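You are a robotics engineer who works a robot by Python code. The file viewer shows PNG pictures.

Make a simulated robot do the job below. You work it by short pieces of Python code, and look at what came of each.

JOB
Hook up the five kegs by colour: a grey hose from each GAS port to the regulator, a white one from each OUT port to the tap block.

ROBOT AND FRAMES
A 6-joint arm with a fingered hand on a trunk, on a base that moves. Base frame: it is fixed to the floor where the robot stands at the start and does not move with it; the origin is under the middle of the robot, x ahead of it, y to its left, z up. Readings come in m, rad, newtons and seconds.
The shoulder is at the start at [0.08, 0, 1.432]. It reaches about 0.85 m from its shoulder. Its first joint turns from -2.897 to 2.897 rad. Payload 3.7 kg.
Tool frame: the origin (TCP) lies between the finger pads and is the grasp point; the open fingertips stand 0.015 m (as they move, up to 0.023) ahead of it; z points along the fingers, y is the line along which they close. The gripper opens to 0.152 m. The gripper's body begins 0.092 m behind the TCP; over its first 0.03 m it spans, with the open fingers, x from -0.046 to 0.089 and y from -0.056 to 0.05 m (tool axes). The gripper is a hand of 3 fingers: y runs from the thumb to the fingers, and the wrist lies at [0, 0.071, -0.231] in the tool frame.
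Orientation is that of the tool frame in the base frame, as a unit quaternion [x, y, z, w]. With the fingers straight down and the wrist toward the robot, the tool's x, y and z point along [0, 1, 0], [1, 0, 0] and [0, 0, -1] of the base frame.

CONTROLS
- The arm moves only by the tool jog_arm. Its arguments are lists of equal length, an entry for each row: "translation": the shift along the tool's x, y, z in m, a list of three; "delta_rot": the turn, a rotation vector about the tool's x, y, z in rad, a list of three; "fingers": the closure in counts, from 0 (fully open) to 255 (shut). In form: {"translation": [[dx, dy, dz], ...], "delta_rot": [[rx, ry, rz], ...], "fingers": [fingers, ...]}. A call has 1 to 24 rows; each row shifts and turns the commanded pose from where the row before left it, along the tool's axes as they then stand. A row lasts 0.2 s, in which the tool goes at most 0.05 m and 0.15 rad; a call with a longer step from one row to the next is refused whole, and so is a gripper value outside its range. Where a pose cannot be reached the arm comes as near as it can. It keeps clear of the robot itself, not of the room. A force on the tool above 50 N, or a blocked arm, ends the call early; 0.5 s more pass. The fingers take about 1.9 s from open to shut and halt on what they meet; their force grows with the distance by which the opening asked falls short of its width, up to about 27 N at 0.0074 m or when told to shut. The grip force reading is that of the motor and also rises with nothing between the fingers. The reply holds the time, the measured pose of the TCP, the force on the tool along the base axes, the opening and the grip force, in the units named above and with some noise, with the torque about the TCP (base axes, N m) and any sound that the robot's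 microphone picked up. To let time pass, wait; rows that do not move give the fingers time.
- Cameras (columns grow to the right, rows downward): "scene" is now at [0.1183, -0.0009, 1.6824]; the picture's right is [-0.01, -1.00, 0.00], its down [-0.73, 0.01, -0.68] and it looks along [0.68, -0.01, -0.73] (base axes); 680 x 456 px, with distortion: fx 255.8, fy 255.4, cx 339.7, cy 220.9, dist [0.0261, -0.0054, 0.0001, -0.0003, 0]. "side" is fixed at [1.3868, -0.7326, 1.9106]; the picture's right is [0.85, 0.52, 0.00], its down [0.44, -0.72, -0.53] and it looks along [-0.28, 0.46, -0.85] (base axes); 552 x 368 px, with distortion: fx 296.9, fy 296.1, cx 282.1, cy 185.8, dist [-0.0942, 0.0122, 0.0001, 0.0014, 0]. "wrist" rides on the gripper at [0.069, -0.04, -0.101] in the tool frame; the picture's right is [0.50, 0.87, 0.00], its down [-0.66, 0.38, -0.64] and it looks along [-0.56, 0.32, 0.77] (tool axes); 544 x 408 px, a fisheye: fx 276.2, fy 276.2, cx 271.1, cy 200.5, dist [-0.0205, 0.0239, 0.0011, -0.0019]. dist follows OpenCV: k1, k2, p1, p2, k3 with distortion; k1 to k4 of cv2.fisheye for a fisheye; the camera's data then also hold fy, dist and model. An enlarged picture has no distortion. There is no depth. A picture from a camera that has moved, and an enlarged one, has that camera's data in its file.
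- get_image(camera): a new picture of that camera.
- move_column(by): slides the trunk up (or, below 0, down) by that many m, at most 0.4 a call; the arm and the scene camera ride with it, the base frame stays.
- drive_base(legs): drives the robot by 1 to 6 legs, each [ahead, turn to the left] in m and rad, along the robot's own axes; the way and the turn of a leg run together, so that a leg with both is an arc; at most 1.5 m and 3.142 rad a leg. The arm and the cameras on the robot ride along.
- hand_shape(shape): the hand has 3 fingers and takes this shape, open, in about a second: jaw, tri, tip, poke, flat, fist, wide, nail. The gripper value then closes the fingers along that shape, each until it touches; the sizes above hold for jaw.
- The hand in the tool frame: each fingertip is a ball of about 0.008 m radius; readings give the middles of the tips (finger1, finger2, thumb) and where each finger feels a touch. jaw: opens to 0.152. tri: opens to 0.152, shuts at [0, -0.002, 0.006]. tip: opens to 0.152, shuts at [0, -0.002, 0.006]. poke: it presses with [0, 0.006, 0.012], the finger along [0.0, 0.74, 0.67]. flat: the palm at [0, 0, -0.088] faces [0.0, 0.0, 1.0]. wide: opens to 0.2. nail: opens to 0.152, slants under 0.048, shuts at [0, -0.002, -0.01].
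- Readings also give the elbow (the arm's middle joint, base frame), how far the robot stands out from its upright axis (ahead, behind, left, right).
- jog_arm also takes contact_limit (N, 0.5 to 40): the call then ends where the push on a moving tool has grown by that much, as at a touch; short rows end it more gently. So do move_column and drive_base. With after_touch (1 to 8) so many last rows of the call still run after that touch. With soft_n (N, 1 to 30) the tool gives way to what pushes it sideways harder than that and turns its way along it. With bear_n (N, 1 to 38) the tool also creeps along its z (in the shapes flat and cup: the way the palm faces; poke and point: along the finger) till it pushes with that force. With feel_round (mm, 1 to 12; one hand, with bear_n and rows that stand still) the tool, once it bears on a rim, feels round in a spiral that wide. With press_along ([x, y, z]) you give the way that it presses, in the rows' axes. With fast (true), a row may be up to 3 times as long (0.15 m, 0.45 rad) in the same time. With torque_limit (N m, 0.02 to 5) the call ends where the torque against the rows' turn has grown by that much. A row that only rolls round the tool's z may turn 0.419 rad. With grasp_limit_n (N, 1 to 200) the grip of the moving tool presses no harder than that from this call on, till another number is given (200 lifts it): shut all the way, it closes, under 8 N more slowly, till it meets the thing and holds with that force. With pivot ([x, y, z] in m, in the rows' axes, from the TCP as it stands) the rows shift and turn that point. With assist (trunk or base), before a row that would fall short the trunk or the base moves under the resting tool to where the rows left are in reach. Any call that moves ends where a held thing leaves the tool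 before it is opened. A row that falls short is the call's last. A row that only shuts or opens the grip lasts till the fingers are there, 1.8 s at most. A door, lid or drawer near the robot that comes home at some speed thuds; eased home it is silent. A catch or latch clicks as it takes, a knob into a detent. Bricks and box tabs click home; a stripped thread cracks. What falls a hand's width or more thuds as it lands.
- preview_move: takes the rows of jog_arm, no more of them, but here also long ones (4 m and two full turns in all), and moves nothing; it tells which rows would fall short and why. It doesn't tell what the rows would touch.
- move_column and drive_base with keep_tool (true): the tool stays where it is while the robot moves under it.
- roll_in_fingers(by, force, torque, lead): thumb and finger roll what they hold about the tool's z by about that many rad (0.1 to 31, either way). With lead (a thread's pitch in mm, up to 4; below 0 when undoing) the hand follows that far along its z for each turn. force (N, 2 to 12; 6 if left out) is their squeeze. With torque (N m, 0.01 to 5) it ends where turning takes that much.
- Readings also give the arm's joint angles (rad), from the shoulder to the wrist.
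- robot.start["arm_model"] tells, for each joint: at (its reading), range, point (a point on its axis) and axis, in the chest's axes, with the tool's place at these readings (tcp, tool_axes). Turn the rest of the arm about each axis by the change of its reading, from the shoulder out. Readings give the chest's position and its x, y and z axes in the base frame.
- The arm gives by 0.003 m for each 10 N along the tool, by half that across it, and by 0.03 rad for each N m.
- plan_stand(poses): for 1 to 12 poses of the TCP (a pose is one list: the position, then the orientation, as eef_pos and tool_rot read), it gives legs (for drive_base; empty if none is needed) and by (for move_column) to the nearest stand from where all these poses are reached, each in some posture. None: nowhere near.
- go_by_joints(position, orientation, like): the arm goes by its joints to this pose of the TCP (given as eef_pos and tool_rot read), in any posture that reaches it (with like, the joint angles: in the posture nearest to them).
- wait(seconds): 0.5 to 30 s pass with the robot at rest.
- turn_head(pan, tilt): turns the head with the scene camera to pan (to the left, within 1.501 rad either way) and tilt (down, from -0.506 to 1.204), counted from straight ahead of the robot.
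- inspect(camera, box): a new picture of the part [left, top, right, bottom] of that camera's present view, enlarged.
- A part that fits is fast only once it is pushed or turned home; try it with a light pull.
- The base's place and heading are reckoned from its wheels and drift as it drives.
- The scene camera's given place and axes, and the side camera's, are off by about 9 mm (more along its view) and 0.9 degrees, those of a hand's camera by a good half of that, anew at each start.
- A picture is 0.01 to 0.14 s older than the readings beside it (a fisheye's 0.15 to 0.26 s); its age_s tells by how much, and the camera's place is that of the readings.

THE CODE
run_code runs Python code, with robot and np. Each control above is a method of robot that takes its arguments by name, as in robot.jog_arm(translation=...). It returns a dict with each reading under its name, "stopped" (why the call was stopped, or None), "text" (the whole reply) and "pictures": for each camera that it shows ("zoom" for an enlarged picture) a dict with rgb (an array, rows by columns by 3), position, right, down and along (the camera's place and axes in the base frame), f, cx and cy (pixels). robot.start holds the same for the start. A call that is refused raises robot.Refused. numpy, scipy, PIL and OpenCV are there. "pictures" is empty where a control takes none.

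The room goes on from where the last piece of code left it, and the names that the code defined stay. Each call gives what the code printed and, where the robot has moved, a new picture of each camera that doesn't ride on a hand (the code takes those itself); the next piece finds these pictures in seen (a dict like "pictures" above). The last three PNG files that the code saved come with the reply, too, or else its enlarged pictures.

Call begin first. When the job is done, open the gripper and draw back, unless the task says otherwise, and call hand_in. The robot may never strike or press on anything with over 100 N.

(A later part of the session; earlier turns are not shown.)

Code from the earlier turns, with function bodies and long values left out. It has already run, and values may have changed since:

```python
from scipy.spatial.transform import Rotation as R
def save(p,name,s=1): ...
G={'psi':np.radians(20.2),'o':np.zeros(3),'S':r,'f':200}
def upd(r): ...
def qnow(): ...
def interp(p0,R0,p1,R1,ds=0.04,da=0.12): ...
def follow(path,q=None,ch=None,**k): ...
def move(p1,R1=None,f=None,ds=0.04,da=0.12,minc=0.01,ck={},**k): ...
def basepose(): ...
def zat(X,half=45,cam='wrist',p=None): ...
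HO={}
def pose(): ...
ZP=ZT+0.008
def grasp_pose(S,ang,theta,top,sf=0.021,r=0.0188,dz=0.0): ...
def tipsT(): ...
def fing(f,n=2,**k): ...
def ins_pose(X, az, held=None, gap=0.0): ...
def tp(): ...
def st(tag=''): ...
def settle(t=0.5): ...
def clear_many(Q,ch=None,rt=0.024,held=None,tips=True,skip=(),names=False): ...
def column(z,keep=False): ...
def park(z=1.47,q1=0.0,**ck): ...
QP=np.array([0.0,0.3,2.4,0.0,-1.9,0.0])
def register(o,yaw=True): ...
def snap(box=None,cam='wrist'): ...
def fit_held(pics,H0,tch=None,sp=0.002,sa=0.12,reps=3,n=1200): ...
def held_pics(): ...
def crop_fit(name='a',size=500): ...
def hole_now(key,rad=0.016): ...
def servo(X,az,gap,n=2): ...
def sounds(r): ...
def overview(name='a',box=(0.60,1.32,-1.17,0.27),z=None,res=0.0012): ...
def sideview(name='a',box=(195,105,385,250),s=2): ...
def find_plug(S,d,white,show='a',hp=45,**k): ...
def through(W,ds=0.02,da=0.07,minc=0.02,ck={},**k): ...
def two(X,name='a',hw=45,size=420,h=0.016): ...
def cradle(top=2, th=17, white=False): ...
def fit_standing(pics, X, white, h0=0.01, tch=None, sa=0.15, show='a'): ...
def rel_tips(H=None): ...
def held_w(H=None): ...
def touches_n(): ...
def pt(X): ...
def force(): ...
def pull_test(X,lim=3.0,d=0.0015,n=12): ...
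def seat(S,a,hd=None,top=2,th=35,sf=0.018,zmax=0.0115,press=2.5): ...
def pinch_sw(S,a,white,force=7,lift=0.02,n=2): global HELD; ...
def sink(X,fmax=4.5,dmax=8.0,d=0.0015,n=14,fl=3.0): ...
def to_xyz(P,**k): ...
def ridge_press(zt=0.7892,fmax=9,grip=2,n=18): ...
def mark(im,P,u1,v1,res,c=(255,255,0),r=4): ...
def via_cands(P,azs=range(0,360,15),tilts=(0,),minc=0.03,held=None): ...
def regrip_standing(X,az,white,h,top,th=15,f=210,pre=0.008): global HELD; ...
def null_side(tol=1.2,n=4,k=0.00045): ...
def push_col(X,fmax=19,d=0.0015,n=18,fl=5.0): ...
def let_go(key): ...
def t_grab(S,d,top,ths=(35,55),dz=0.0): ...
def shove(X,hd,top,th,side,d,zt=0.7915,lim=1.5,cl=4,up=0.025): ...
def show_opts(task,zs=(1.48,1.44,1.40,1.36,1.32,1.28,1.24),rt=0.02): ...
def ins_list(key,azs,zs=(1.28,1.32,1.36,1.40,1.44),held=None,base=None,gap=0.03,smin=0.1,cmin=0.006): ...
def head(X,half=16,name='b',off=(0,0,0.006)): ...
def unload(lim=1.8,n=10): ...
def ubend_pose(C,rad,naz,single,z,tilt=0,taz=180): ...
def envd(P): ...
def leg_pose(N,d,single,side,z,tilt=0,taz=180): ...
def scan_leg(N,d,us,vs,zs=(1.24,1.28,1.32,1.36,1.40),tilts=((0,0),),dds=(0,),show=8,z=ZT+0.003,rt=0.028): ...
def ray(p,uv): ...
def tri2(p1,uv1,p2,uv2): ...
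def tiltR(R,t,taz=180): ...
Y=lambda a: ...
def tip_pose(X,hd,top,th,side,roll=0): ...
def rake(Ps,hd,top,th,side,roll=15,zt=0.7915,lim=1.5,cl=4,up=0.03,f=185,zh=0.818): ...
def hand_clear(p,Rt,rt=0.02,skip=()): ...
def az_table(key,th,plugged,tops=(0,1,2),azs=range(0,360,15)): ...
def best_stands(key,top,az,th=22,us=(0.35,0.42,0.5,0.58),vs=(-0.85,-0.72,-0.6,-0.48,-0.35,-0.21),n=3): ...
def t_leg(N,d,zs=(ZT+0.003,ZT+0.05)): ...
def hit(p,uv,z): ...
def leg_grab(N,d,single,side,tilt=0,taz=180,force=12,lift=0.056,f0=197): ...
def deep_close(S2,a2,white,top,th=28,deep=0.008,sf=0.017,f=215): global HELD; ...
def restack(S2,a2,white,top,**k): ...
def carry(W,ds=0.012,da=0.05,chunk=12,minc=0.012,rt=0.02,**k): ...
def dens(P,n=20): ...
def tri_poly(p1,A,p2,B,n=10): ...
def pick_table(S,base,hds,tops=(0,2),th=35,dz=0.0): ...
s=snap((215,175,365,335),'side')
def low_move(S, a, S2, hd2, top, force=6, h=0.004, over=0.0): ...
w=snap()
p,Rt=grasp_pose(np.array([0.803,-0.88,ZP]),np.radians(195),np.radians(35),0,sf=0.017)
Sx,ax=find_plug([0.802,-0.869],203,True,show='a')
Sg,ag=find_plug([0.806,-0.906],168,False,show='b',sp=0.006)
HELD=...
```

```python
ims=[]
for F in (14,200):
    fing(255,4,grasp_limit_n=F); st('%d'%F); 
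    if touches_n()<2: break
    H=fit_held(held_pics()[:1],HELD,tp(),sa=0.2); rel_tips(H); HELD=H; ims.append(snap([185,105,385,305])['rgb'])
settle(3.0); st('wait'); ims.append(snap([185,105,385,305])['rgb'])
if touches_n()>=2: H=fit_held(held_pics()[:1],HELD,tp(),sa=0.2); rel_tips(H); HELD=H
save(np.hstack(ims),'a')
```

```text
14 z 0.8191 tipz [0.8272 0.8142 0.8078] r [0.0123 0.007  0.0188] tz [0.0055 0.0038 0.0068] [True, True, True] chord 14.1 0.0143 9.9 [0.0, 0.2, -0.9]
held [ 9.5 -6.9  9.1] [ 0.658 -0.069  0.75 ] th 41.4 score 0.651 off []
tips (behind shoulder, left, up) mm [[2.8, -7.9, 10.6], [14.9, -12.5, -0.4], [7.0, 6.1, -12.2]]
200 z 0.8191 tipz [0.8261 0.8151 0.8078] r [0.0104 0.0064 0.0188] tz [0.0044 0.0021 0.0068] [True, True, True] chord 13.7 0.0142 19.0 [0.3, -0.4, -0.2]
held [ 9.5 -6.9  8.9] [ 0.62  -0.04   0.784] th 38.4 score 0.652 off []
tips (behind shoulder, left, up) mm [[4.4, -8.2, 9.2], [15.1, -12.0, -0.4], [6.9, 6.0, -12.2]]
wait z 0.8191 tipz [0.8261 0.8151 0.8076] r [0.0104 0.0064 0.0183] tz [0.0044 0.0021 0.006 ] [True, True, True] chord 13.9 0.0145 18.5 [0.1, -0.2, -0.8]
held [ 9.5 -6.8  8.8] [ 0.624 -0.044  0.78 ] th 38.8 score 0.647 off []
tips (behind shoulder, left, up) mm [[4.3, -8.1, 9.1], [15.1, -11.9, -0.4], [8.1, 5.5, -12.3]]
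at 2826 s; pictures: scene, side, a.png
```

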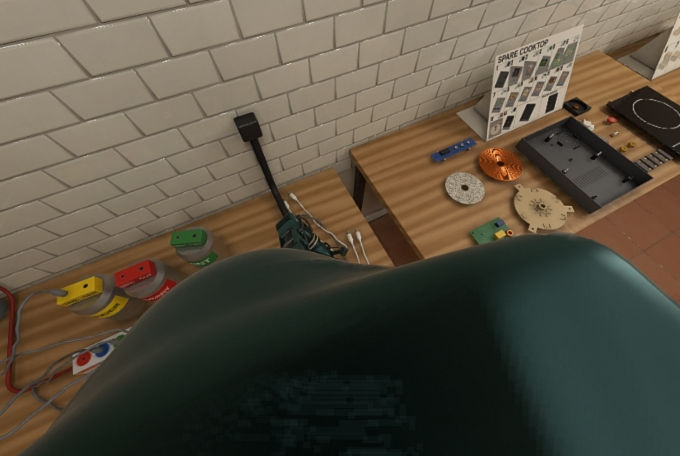

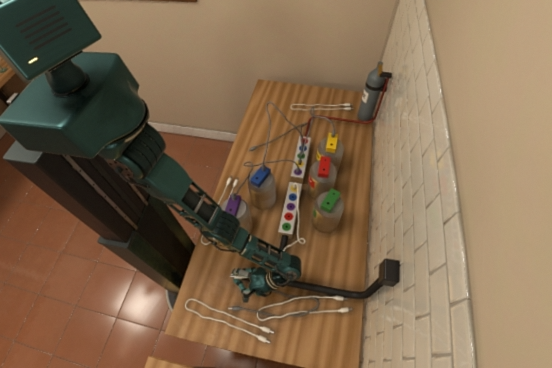

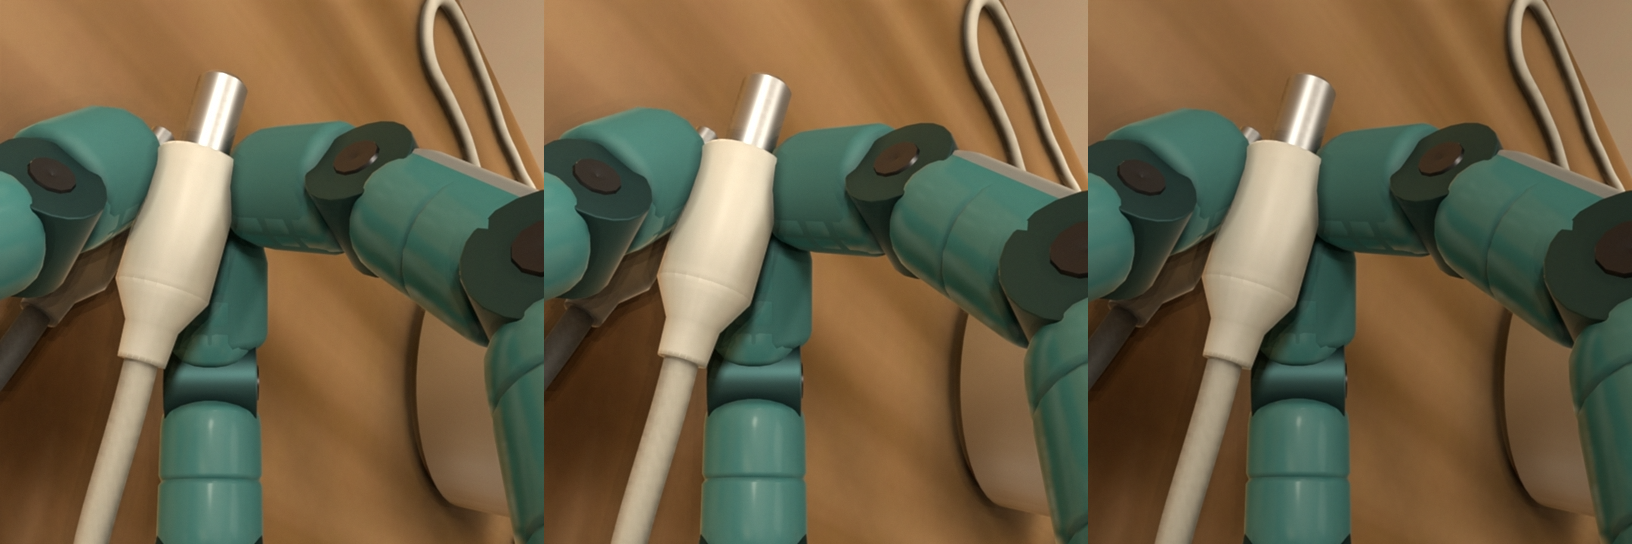

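```python
G['target']='Yo'; print(qnow().round(2), held_w())
b=basepose()
ins_list('Yo',range(150,330,15),zs=(1.32,1.36,1.40,1.44,1.48),held=HELD,base=(b[0],b[1]))
```

```text
[ 0.17  0.35  0.75 -0.56 -1.77 -2.27] (array([ 0.81504973, -0.92281897,  0.81910885]), array([-0.98737223, -0.13874062,  0.07646653]))
210 (0.3, 1.36, (0.0216, 'plugYg', 'f2m'), [-1.03, 0.88, 0.88, -0.89, -1.61, -0.86])
210 (0.26, 1.32, (0.0216, 'plugYg', 'f2m'), [-1.03, 0.91, 0.99, -0.9, -1.69, -0.96])
225 (0.47, 1.36, (0.0234, 'plugYg', 'f2m'), [-0.98, 0.75, 1.14, -0.8, -1.47, -1.16])
225 (0.4, 1.4, (0.0234, 'plugYg', 'f2m'), [-0.98, 0.73, 1.03, -0.81, -1.38, -1.06])
240 (0.58, 1.36, (0.0273, 'plugYg', 'f2m'), [-0.91, 0.68, 1.28, -0.63, -1.32, -1.44])
240 (0.52, 1.32, (0.0222, 'plugBg', 'elbow'), [-0.91, 0.72, 1.36, -0.62, -1.42, -1.51])
255 (0.64, 1.32, (0.019, 'kegR', 'f1k1'), [-0.83, 0.7, 1.41, -0.38, -1.29, -1.79])
255 (0.62, 1.36, (0.019, 'kegR', 'f1k1'), [-0.83, 0.66, 1.33, -0.4, -1.18, -1.74])
270 (0.65, 1.32, (0.0085, 'kegR', 'f1k1'), [-0.74, 0.72, 1.37, -0.11, -1.2, -2.09])
270 (0.59, 1.36, (0.0085, 'kegR', 'f1k1'), [-0.74, 0.68, 1.3, -0.12, -1.08, -2.07])
285 (0.56, 1.32, (0.0082, 'kegR', 'f1k1'), [-0.67, 0.78, 1.25, 0.17, -1.15, -2.41])
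285 (0.5, 1.36, (0.0082, 'kegR', 'f1k1'), [-0.67, 0.74, 1.17, 0.18, -1.03, -2.43])
300 (0.25, 1.32, (0.007, 'kegR', 'f1m'), [-0.62, 0.89, 1.02, 0.44, -1.12, -2.75])
300 (0.19, 1.36, (0.007, 'kegR', 'f1m'), [-0.62, 0.86, 0.92, 0.47, -1.01, -2.82])
at 2826 s; pictures: none, as the robot has not moved
```

```python
def slerp(R0,R1,t): return R.from_rotvec(R.from_matrix(R1@R0.T).as_rotvec()*t).as_matrix()@R0
def plug_way(key,az,pts,gap=0.04):
    # pts: list of (shoulder position, fraction of the turn)
    p0,R0=pose(); p1,R1=ins_pose(HO[key],np.radians(az),gap=gap); W=[]
    for S,t in pts:
        Rk=slerp(R0,R1,t); W.append((np.array(S)-Rk@HELD['S'],Rk))
    return W+[(p1,R1)]
def test_way(W,zc=None,ds=0.012,da=0.05,rt=0.02):
    p,Rt=pose(); path=[]
    for p1,R1 in W: path+=interp(p,Rt,np.array(p1,float),R1,ds,da); p,Rt=np.array(p1,float),R1
    qs,wv=follow(path,rt=rt,held=HELD)
    if qs is None: print('bad',wv); return False
    qs=np.array(qs); print(len(path),wv,'min',qs.min(0).round(2),'max',qs.max(0).round(2),'end',qs[-1].round(2)); return True
G['canopy']=True
W=plug_way('Yo',240,[((0.83,-0.90,0.86),0.0),((0.90,-0.84,0.94),0.3),((1.0,-0.76,1.02),0.7),((1.05,-0.62,1.06),0.95),((1.08,-0.46,1.06),1.0)])
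test_way(W); G['canopy']=False; test_way(W)
```

```text
Traceback (most recent call last):
  File "code384", line 16, in <module>
    test_way(W); G['canopy']=False; test_way(W)
    ~~~~~~~~^^^
  File "code384", line 11, in test_way
    qs,wv=follow(path,rt=rt,held=HELD)
          ~~~~~~^^^^^^^^^^^^^^^^^^^^^^
  File "code9", line 73, in follow
    q=qn; qs.append(q); c=clear(q,ch,**k)
                          ~~~~~^^^^^^^^^^
TypeError: clear() got an unexpected keyword argument 'held'
at 2826 s; pictures: none, as the robot has not moved
```

```python
def test_way(W,zc=None,ds=0.012,da=0.05,rt=0.02):
    p,Rt=pose(); path=[]
    for p1,R1 in W: path+=interp(p,Rt,np.array(p1,float),R1,ds,da); p,Rt=np.array(p1,float),R1
    qs,wv=follow(path,rt=rt)
    if qs is None: print('bad',wv); return False
    qs=np.array(qs); print(len(path),clear_many(qs,rt=rt,held=HELD,names=True),'min',qs.min(0).round(2),'max',qs.max(0).round(2),'end',qs[-1].round(2)); return True
G['canopy']=True; test_way(W); G['canopy']=False; test_way(W)
```

```text
bad ('limit', 6, array([ 0.08,  0.27,  1.19, -0.53, -2.03, -2.37]))
bad ('limit', 6, array([ 0.08,  0.27,  1.19, -0.53, -2.03, -2.37]))
at 2826 s; pictures: none, as the robot has not moved
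```

```python
column(1.455); settle(); st()
W=plug_way('Yo',240,[((0.84,-0.89,0.88),0.15),((0.91,-0.83,0.95),0.45),((1.0,-0.76,1.02),0.75),((1.05,-0.62,1.06),0.95),((1.08,-0.46,1.07),1.0)],gap=0.075)
G['canopy']=True; test_way(W); G['canopy']=False; test_way(W)
```

```text
z 0.8536 tipz [0.8615 0.8496 0.8435] r [0.0115 0.0073 0.0165] tz [0.0044 0.004  0.0065] [True, True, True] chord 13.5 0.0141 18.5 [-0.1, -0.2, -0.5]
63 (0.0072, 'cB', 'f1k1', 49) min [-0.88  0.08  0.88 -0.64 -1.97 -2.38] max [ 0.16  0.67  2.18 -0.15 -1.27 -1.4 ] end [-0.88  0.67  1.24 -0.64 -1.27 -1.4 ]
63 (0.054, 'plugYg', 'pin', 62) min [-0.88  0.08  0.88 -0.64 -1.97 -2.38] max [ 0.16  0.67  2.18 -0.15 -1.27 -1.4 ] end [-0.88  0.67  1.24 -0.64 -1.27 -1.4 ]
at 2828 s; pictures: scene, side
```

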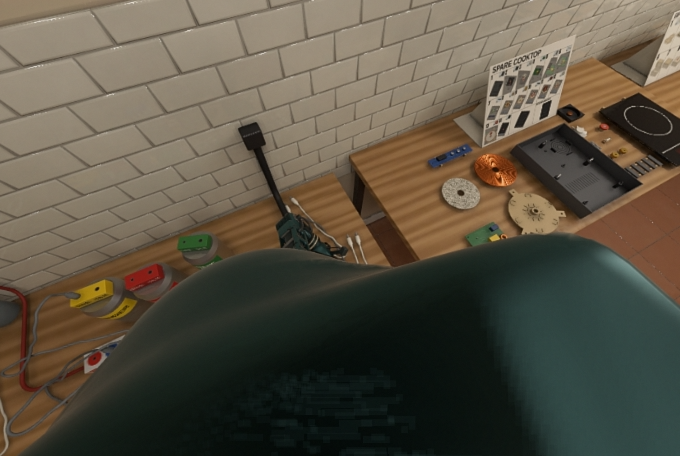

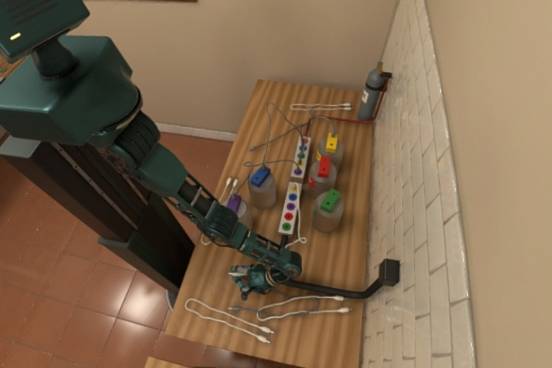

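```python
H=fit_held(held_pics()[:1],HELD,tp(),sa=0.1); rel_tips(H); HELD=H
ok=carry(W[:3],ds=0.016,da=0.06)
if ok: H=fit_held(held_pics()[:1],HELD,tp(),sa=0.1); rel_tips(H); HELD=H
save(snap(),'a'); sideview('b',(215,135,365,285),1)
```

```text
held [ 9.6 -6.9  8.8] [ 0.632 -0.067  0.772] th 39.4 score 0.657 off []
tips (behind shoulder, left, up) mm [[4.0, -7.7, 10.2], [14.0, -13.8, -0.0], [7.0, 4.3, -10.8]]
23 (0.0591, 'table', 'ttip', 0) ([[0.02, 0.09, 1.82, -0.33, -1.97, -2.36], [-0.1, 0.11, 2.17, -0.15, -1.79, -2.22]], 'q2min', np.float64(0.08))
carried z 1.0331 tipz [1.0276 1.0325 1.0225] r [0.0115 0.0073 0.0165] tz [0.0044 0.004  0.0065] [True, True, True] chord 13.7 0.0142 18.8 [0.1, -0.6, 0.0]
held [ 9.7 -6.9  8.3] [ 0.616 -0.057  0.786] th 38.2 score 0.539 off []
tips (behind shoulder, left, up) mm [[3.6, -8.2, 9.7], [13.4, -14.4, -0.7], [6.6, 4.0, -11.1]]
at 2834 s; pictures: scene, side, a.png, b.png
```

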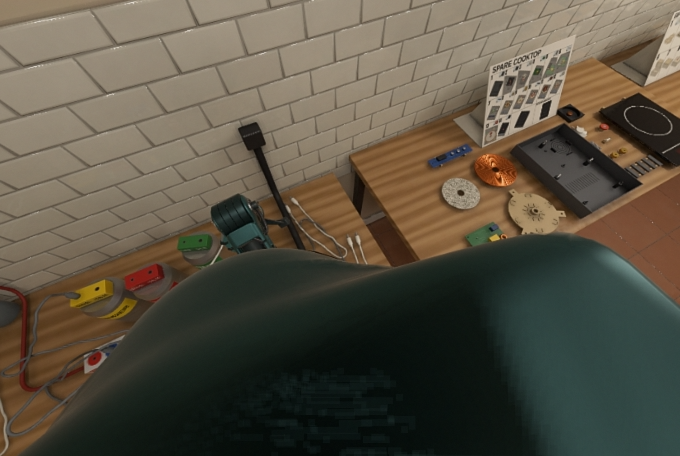

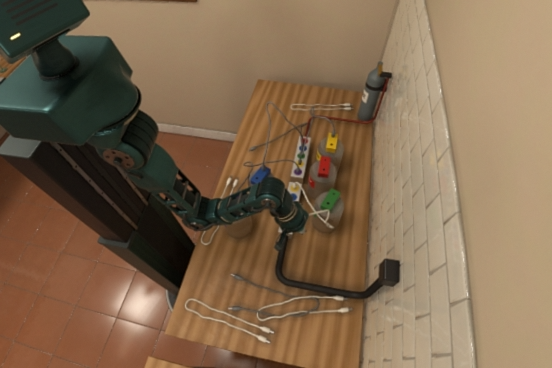

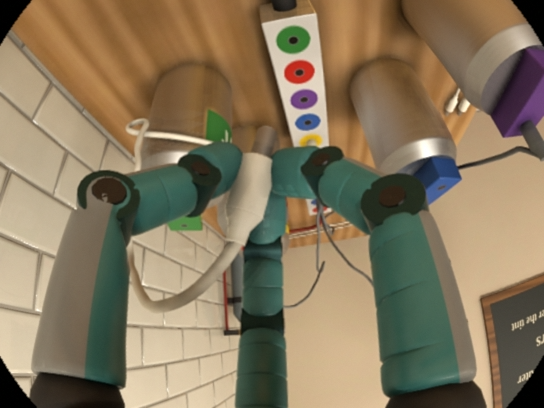

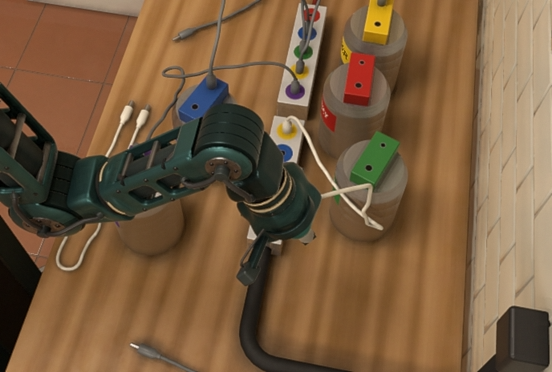

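```python
ok=carry(W[3:],ds=0.014,da=0.06)
if ok: H=fit_held(held_pics(),HELD,tp(),sa=0.1); rel_tips(H); HELD=H
save(snap(),'a'); sideview('b',(240,105,390,265),1)
```

```text
30 (0.0591, 'plugYg', 'f1tip', 29) ([[-0.62, 0.26, 1.97, -0.43, -1.49, -1.78], [-0.88, 0.67, 1.24, -0.64, -1.27, -1.4]], 'q2min', np.float64(0.11))
carried z 1.0771 tipz [1.0683 1.0776 1.0709] r [0.0101 0.0052 0.0186] tz [0.0046 0.0025 0.007 ] [True, True, True] chord 11.7 0.0134 19.0 [-0.3, -0.6, -0.3]
held [ 9.2 -7.2  9.8] [0.512 0.026 0.859] th 30.8 score 0.467 off [-0.3 -1.1]
tips (behind shoulder, left, up) mm [[4.4, -9.0, 8.7], [12.6, -13.3, 0.1], [7.5, 5.7, -11.7]]
at 2842 s; pictures: scene, side, a.png, b.png
```

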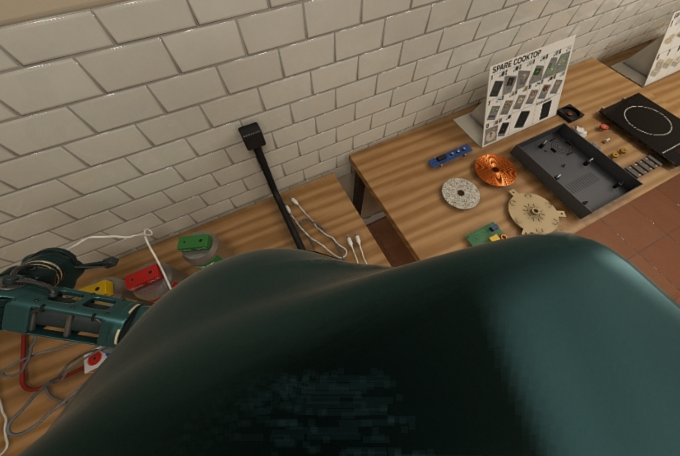

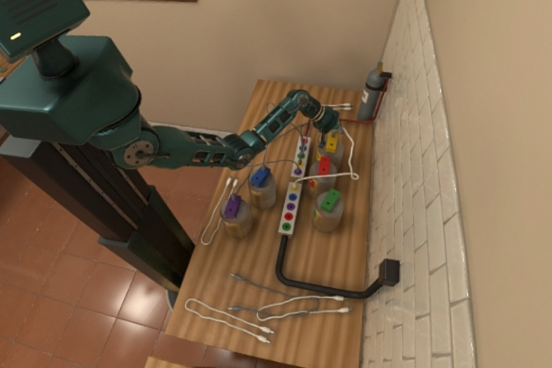

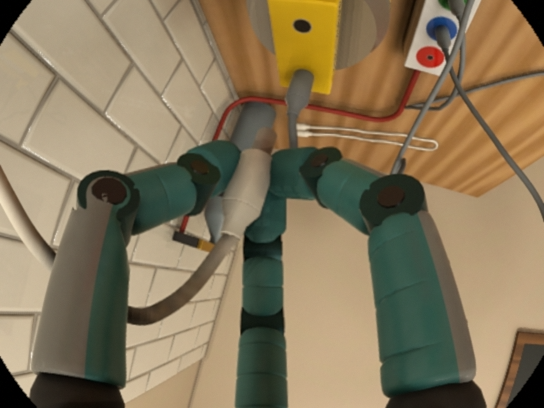

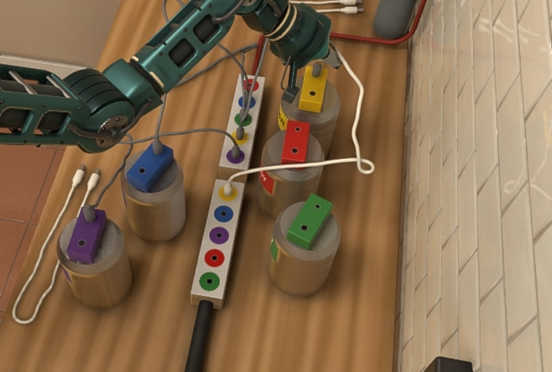

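```python
X=hole_now('Yo')
if X is not None: register({'Yo':X})
X=HO['Yo']; column(1.41); settle()
H=fit_held(held_pics(),HELD,tp(),sa=0.12); rel_tips(H); HELD=H; crop_fit('b')
print(servo(X,240,0.010)); X2=hole_now('Yo')
H=fit_held(held_pics(),HELD,tp(),sa=0.08); rel_tips(H); HELD=H; print(pt(X)); two(X,'a')
```

```text
hole Yo [ 0.1 -1.2] r 5.15
registered 1 shift [ 0.1 -1.2] yaw 0.0 res 0.0
held [ 9.4 -7.3  9.6] [0.5   0.032 0.866] th 30.1 score 0.498 off [0.3 0.2]
tips (behind shoulder, left, up) mm [[4.2, -9.3, 8.4], [12.3, -13.7, -0.3], [7.4, 5.5, -11.9]]
(array([-0.0005,  0.0003,  0.0003]), 0.0055)
hole Yo [-0.2 -0.1] r 5.16
held [ 8.9 -7.  10.6] [0.517 0.022 0.856] th 31.2 score 0.527 off [-0.1  0.8]
tips (behind shoulder, left, up) mm [[4.9, -8.4, 9.2], [14.0, -11.3, -0.4], [8.0, 6.3, -11.2]]
[0.8 0.4 9.1]
at 2847 s; pictures: scene, side, b.png, a.png
```

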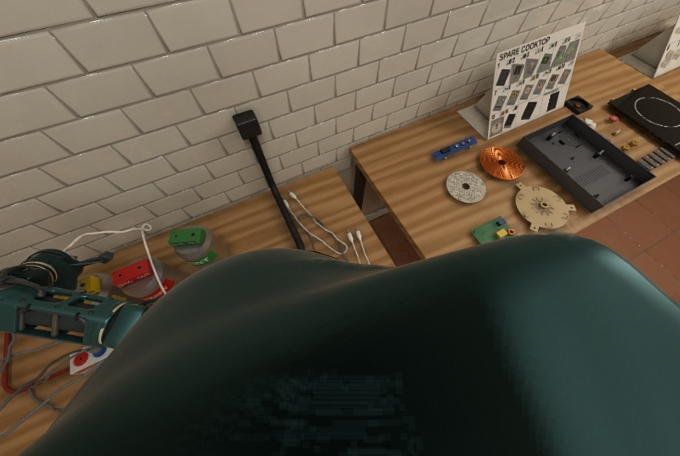

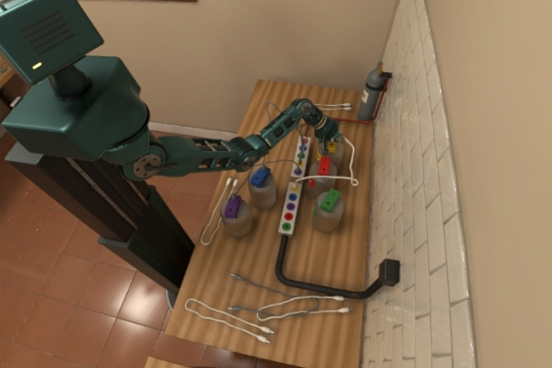

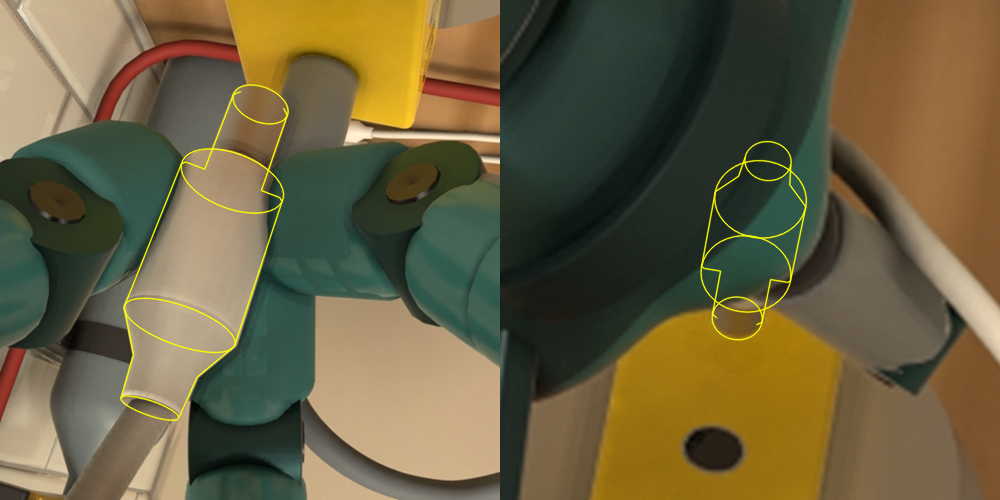

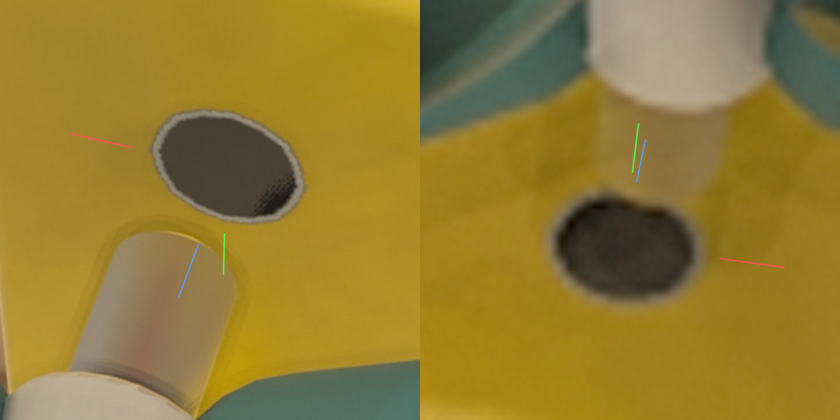

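```python
print(servo(X+[-0.0004,0,0],240,0.002)); print(pt(X)); two(X,'a'); st()
```

```text
(array([-0.0002,  0.0006, -0.0003]), 0.0072)
[-0.4 -0.5  2.2]
 z 1.0057 tipz [0.9971 1.0062 1.0001] r [0.0101 0.0045 0.0186] tz [0.0046 0.0019 0.007 ] [True, True, True] chord 13.4 0.0134 18.6 [-0.4, -0.7, 0.2]
at 2849 s; pictures: scene, side, a.png
```

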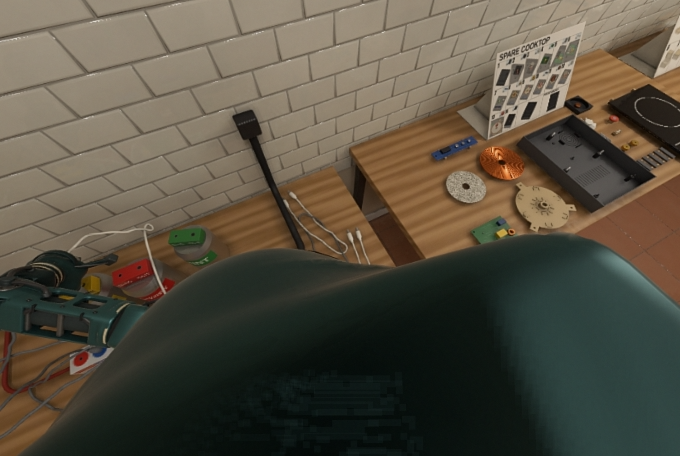

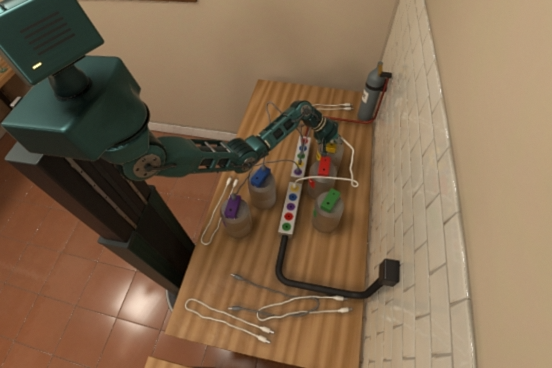

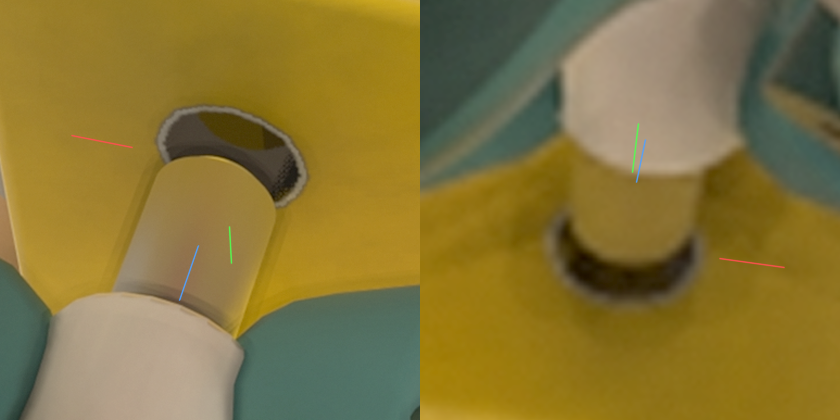

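```python
z,F=sink(X,dmax=8.0); two(X,'a'); st()
```

```text
[(0.8, -0.2, 0.7), (-0.3, -0.2, 0.9), (-1.3, -0.3, 0.5), (-3.1, -0.3, 0.8), (-3.5, 0.0, 0.5), (-5.4, 1.3, 0.6), (-6.3, 3.4, 1.0), (-6.8, 4.7, 0.6)]
 z 0.9967 tipz [0.9881 0.9962 0.9912] r [0.0101 0.0034 0.0186] tz [0.0046 0.002  0.007 ] [True, True, True] chord 13.6 0.0138 27.5 [0.8, 1.2, 4.7]
at 2858 s; pictures: scene, side, a.png
```

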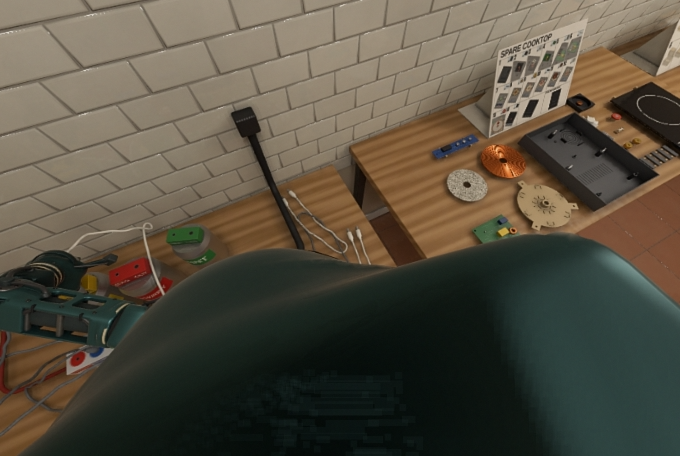

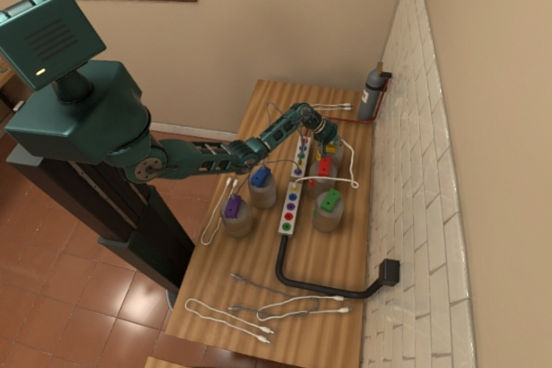

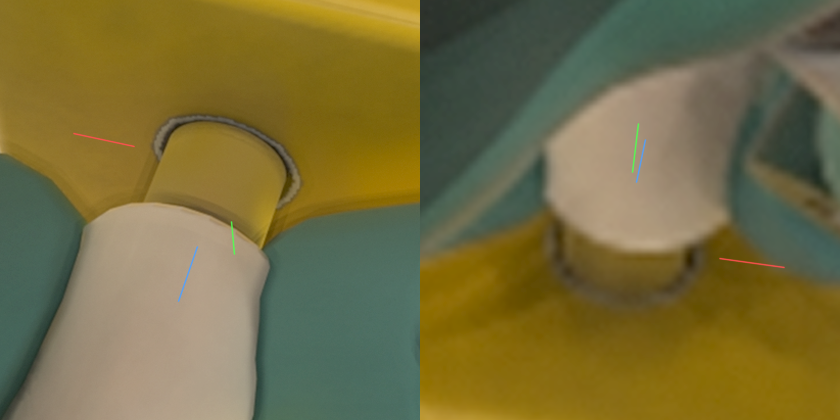

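```python
def push_to(X,depth,fmax=9,d=0.0015,n=8):
    log=[]; F,s0=null_side()
    for i in range(n):
        r=upd(robot.move_column(by=-d)); s=sounds(r); F,s2=null_side(1.8,2); s=s+s2; z=float(pt(X)[2]); log.append((z,round(float(F[2]),1),round(float(np.hypot(F[0],F[1])),1))+tuple(s))
        if r['stopped'] or F[2]>fmax or np.hypot(F[0],F[1])>4 or z<-depth or tipsT()[:,2].min()-X[2]<0.0088: break
    print(log)
push_to(X,11.0); st()
pics=[snap([185,105,345,265]),zat(X+[0,0,0.02],23,'side')]; Ss,as_=fit_standing(pics,X,True,h0=0.005,tch=tp(),sa=0.06,show='a')
```

```text
[(-7.4, 5.6, 0.4), (-9.7, 5.8, 0.8), (-9.1, 5.8, 1.7), (-10.5, 7.2, 1.7), (-11.1, 8.2, 1.2)]
 z 0.9923 tipz [0.9856 0.9919 0.9868] r [0.0091 0.0034 0.0186] tz [0.0029 0.002  0.007 ] [True, True, True] chord 13.7 0.0138 27.5 [0.5, 0.5, 8.1]
standing: lean [2.6 2.1] shoulder height mm 4.9 score 0.498
at 2866 s; pictures: scene, side, a.png
```

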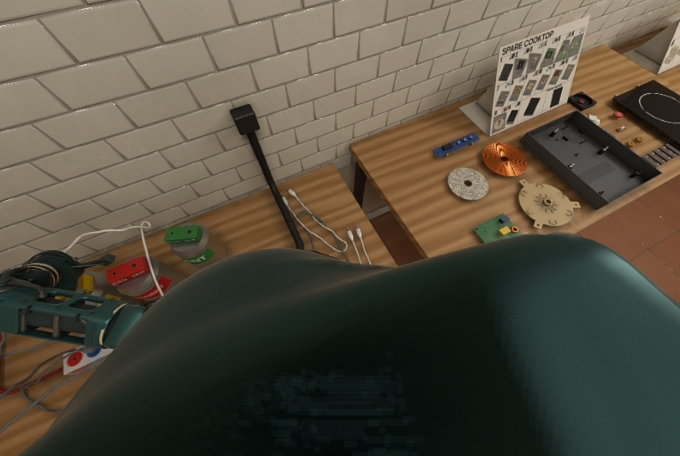

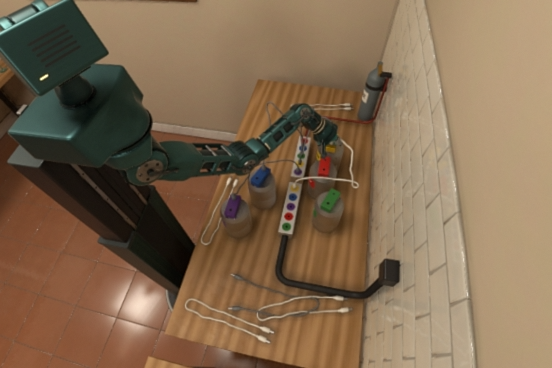

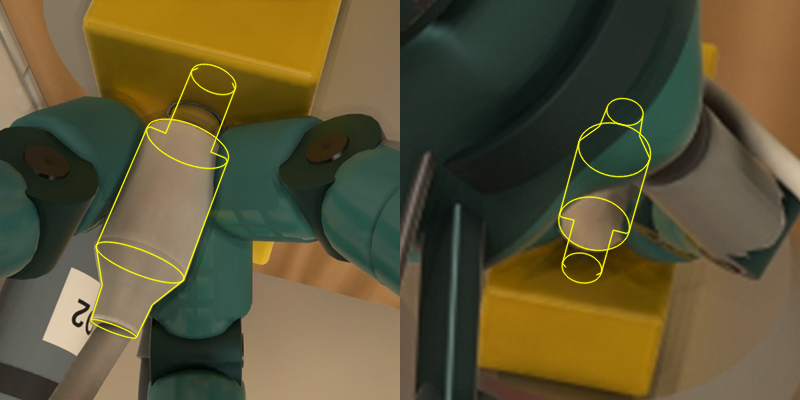

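```python
def best_az(top,th,X):
    p0,R0=pose(); o=[(np.linalg.norm(R.from_matrix(ins_pose(X,np.radians(az),cradle(top,th,True))[1]@R0.T).as_rotvec()),az) for az in range(0,360,2)]; m=min(o); print('az',m[1],'turn',np.degrees(m[0]).round(1)); return m[1]
unload(); az=best_az(0,15,X)
ok=regrip_standing(X,az,True,0.0049,0,th=15,f=208,pre=0)
```

```text
unload [7.5, 4.8, 2.7, 2.1, -1.0]
az 214 turn 19.0
regrip 9 (0.0201, 'plugYg', 'f2m', 8) [-0.94  1.02  0.55 -0.82 -1.3  -1.52]
moved z 0.9964 tipz [0.9822 0.9936 0.9933] r [0.0259 0.0229 0.0215] tz [0.0078 0.006  0.006 ] [True, False, False] chord None 0.0279 0.0 [-0.6, -0.8, 2.7]
standing: lean [ 1.4 -2.9] shoulder height mm 6.7 score 0.712
off [ 1.8 -2.5  4.8]
7N z 1.0007 tipz [0.9931 0.997  0.9964] r [0.012  0.0178 0.0131] tz [0.0046 0.0062 0.0062] [True, True, True] chord 14.2 0.0119 5.1 [2.1, -0.1, 0.0]
shut z 1.0005 tipz [0.9942 0.9969 0.9964] r [0.0092 0.017  0.0116] tz [0.004  0.0061 0.0055] [True, True, True] chord 16.0 0.0117 18.7 [-0.2, -0.8, 0.6]
tips (behind shoulder, left, up) mm [[12.8, -0.1, 12.5], [14.6, -13.9, -5.8], [15.5, 10.8, -1.7]]
at 2880 s; pictures: scene, side, b.png
```

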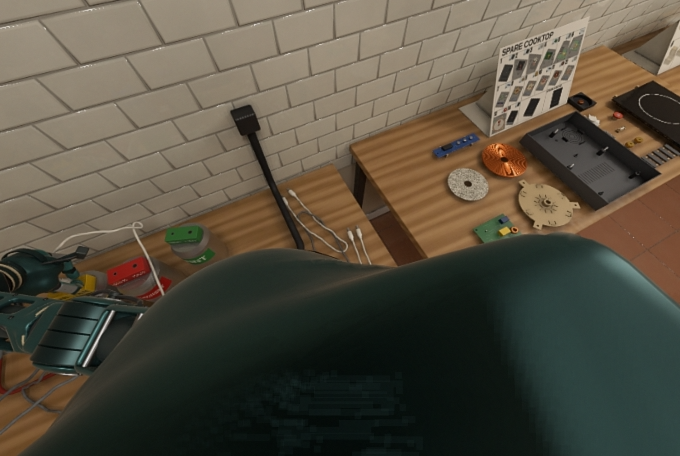

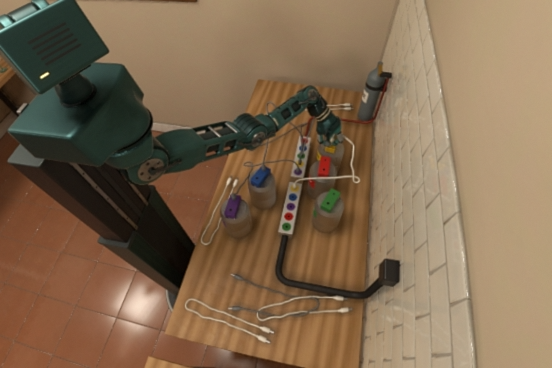

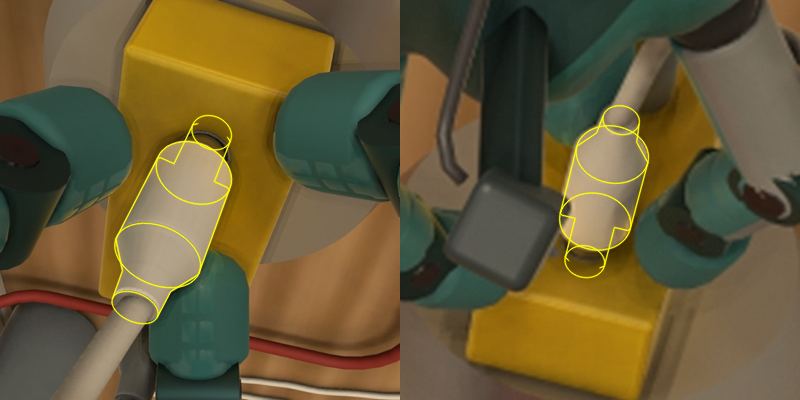

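```python
print(pt(X)); sn=push_col(X,fmax=19); st()
pics=[snap([185,105,345,265]),zat(X+[0,0,0.02],23,'side')]; Ss,as_=fit_standing(pics,X,True,h0=0.001,tch=tp(),sa=0.06,show='a')
```

```text
[-0.5 -0.9 -8.4]
['heard: snap']
[(-8.4, -0.2, 1.1), (-10.3, 1.9, 0.5), (-10.3, 3.8, 1.4), (-9.7, 4.6, 0.9), (-11.2, 6.0, 1.7), (-10.7, 7.5, 1.6), (-10.9, 9.1, 1.0), (-12.2, 10.1, 0.7), (-12.8, 11.3, 1.3), (-17.0, 9.8, 0.2, 'SNAP'), (-16.9, 10.6, 0.3), (-16.3, 12.3, 0.1)]
 z 0.9925 tipz [0.9861 0.9891 0.989 ] r [0.0091 0.017  0.0106] tz [0.0041 0.0061 0.005 ] [True, True, True] chord 14.6 0.0116 26.7 [-0.6, 0.3, 12.2]
standing: lean [-2.5 -4.1] shoulder height mm 1.0 score 0.511
at 2895 s; pictures: scene, side, a.png
```

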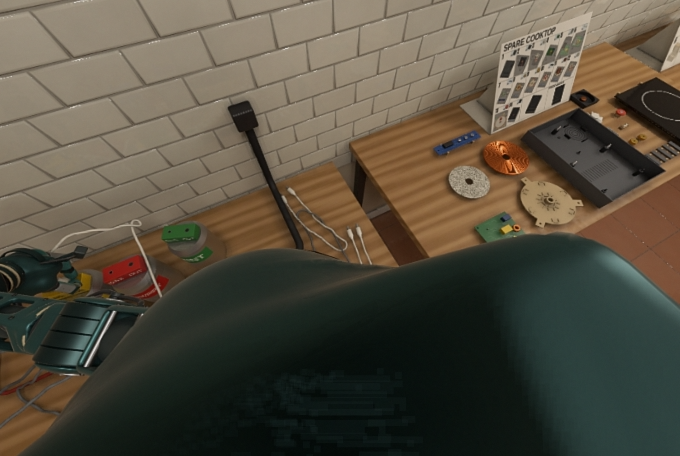

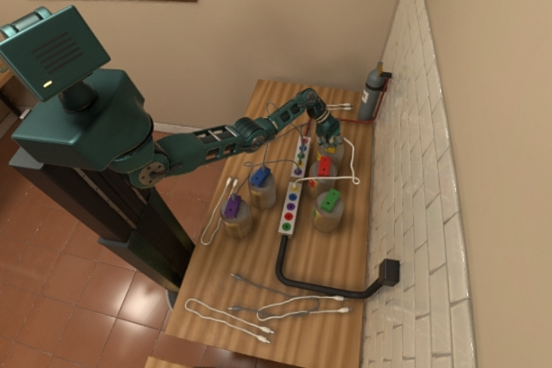

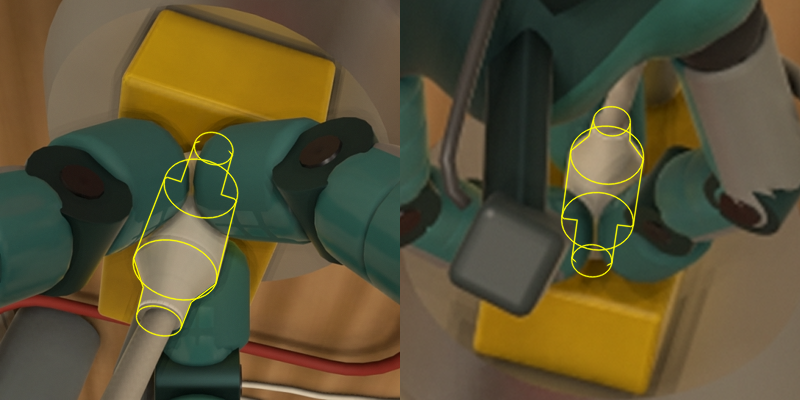

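```python
pull_test(X,lim=1.5,n=14); let_go('Yo')
pics=[zat(X+[0,0,0.015],50),zat(X+[0,0,0.02],23,'side')]; Ss,as_=fit_standing(pics,X,True,h0=0.001,sa=0.06,show='a'); save(snap(),'b')
```

```text
pull [(-16.3, 10.7), (-15.8, 8.9), (-15.7, 6.4), (-15.9, 5.3), (-15.2, 2.5), (-15.0, 1.5), (-15.4, -0.2), (-16.0, -0.1), (-16.3, -0.1), (-15.4, 0.0), (-13.3, -4.0)]
214 z 1.0022 tipz [0.9905 0.9984 0.9985] r [0.0203 0.019  0.0227] tz [0.0068 0.0064 0.0067] [False, True, False] chord None 0.0246 0.0 [-0.9, 0.3, -0.2]
off z 1.0386 tipz [1.0273 1.036  1.0354] r [0.0239 0.0239 0.0245] tz [0.0054 0.0058 0.0065] [False, False, False] chord None 0.0337 0.1 [-0.1, -0.4, -0.4]
standing: lean [ 0.3 -2.2] shoulder height mm 4.2 score 0.697
at 2915 s; pictures: scene, side, a.png, b.png
```

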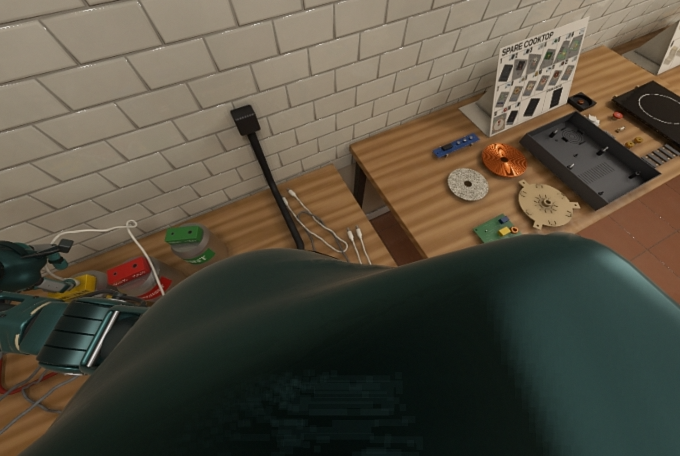

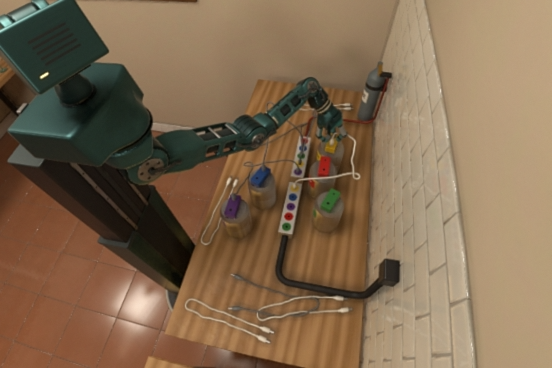

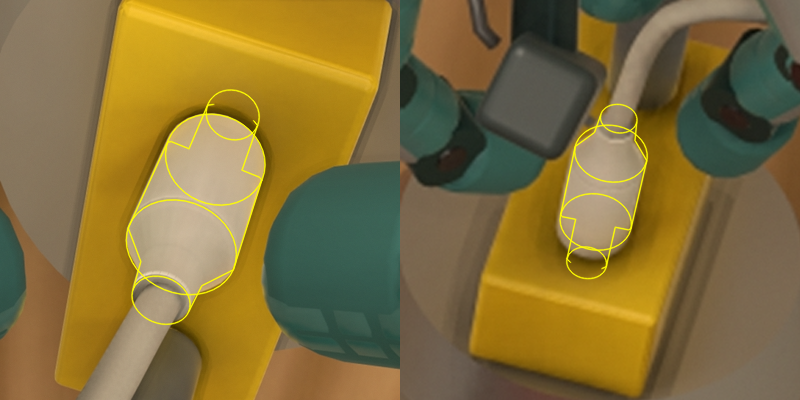

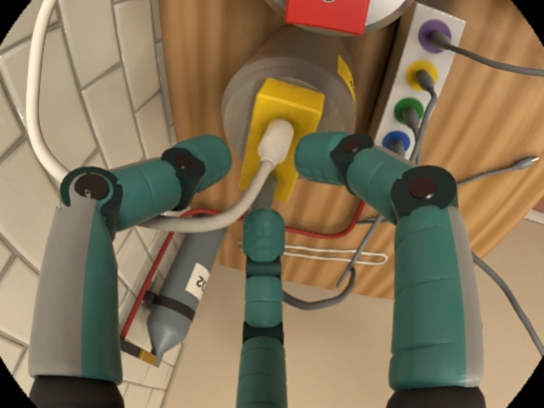

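```python
column(1.44); p,Rt=pose()
through([(p+[-0.03,-0.03,0.02],Rt),(p+[-0.08,-0.10,0.03],Rt)],ds=0.012,minc=0.01,ck={'rt':0.026},contact_limit=4); settle()
save(snap(),'a'); head(X,14,'b'); sideview('c',(240,105,390,265),1)
```

```text
at 2922 s; pictures: scene, side, a.png, b.png, c.png
```

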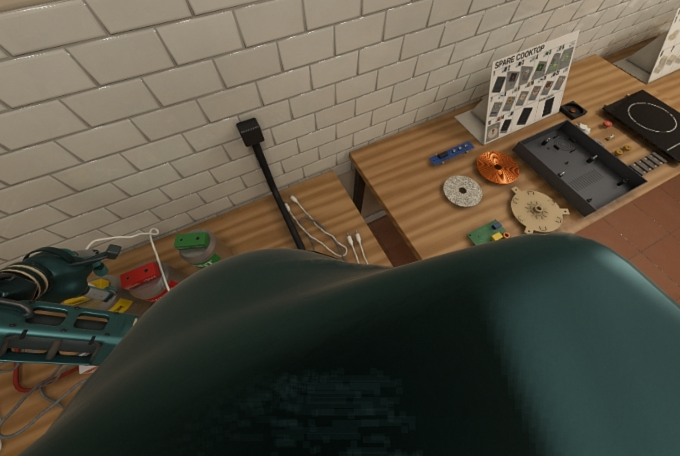

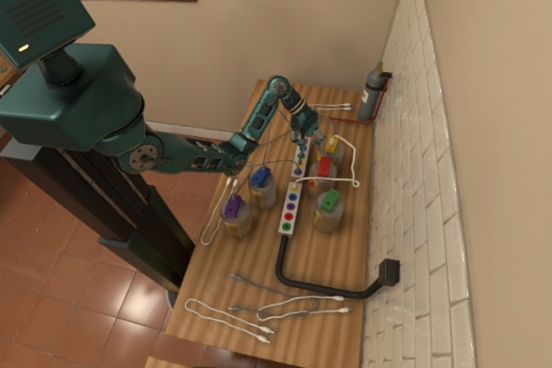

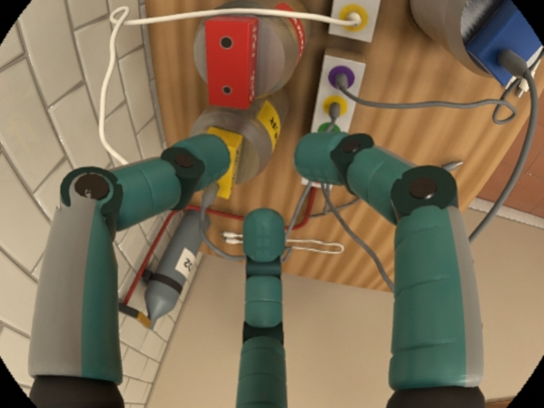

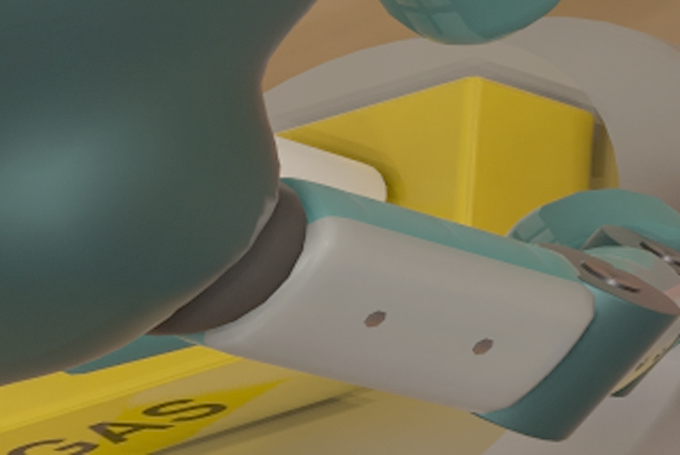

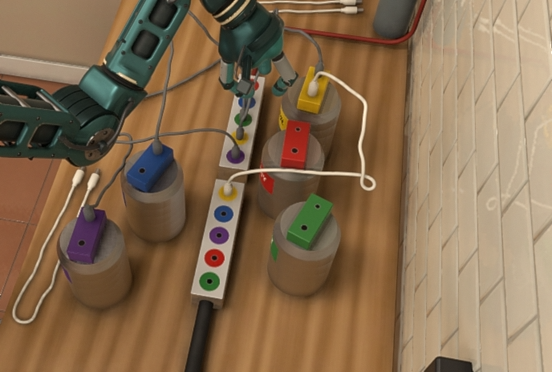

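```python
G['canopy']=True; p,Rt=pose(); move(p+[-0.02,-0.03,0.08],Rt,minc=-0.05,ds=0.02,contact_limit=4)
w=snap(); s=snap((240,105,390,265),'side'); G['w1'],G['s1']=w,s; save(w,'c')
park(1.47,0.6); settle()
a=head(HO['Yo'],16,'a',off=(0,0.02,0.01)); overview('b')
```

```text
Traceback (most recent call last):
  File "code397", line 1, in <module>
    G['canopy']=True; p,Rt=pose(); move(p+[-0.02,-0.03,0.08],Rt,minc=-0.05,ds=0.02,contact_limit=4)
                                   ~~~~^^^^^^^^^^^^^^^^^^^^^^^^^^^^^^^^^^^^^^^^^^^^^^^^^^^^^^^^^^^^
  File "code9", line 90, in move
    if qs is None or wv[0]<minc: raise Exception('path bad %s'%(wv,))
                                 ^^^^^^^^^^^^^^^^^^^^^^^^^^^^^^^^^^^^
Exception: path bad ('limit', 4, array([-0.95,  0.69,  1.94, -0.9 , -2.03, -2.3 ]))
at 2922 s; pictures: none, as the robot has not moved
```

```python
column(1.48); settle()
w=snap(); s=snap((240,105,390,265),'side'); G['w1'],G['s1']=w,s; save(np.vstack([np.pad(w['rgb'],((0,0),(0,8),(0,0))),s['rgb']]),'c'); print(QP)
park(1.48,0.5); settle()
a=head(HO['Yo'],16,'a',off=(0,0.02,0.01)); overview('b')
```

```text
[ 0.   0.3  2.4  0.  -1.9  0. ]
at 2932 s; pictures: scene, side, c.png, a.png, b.png
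```

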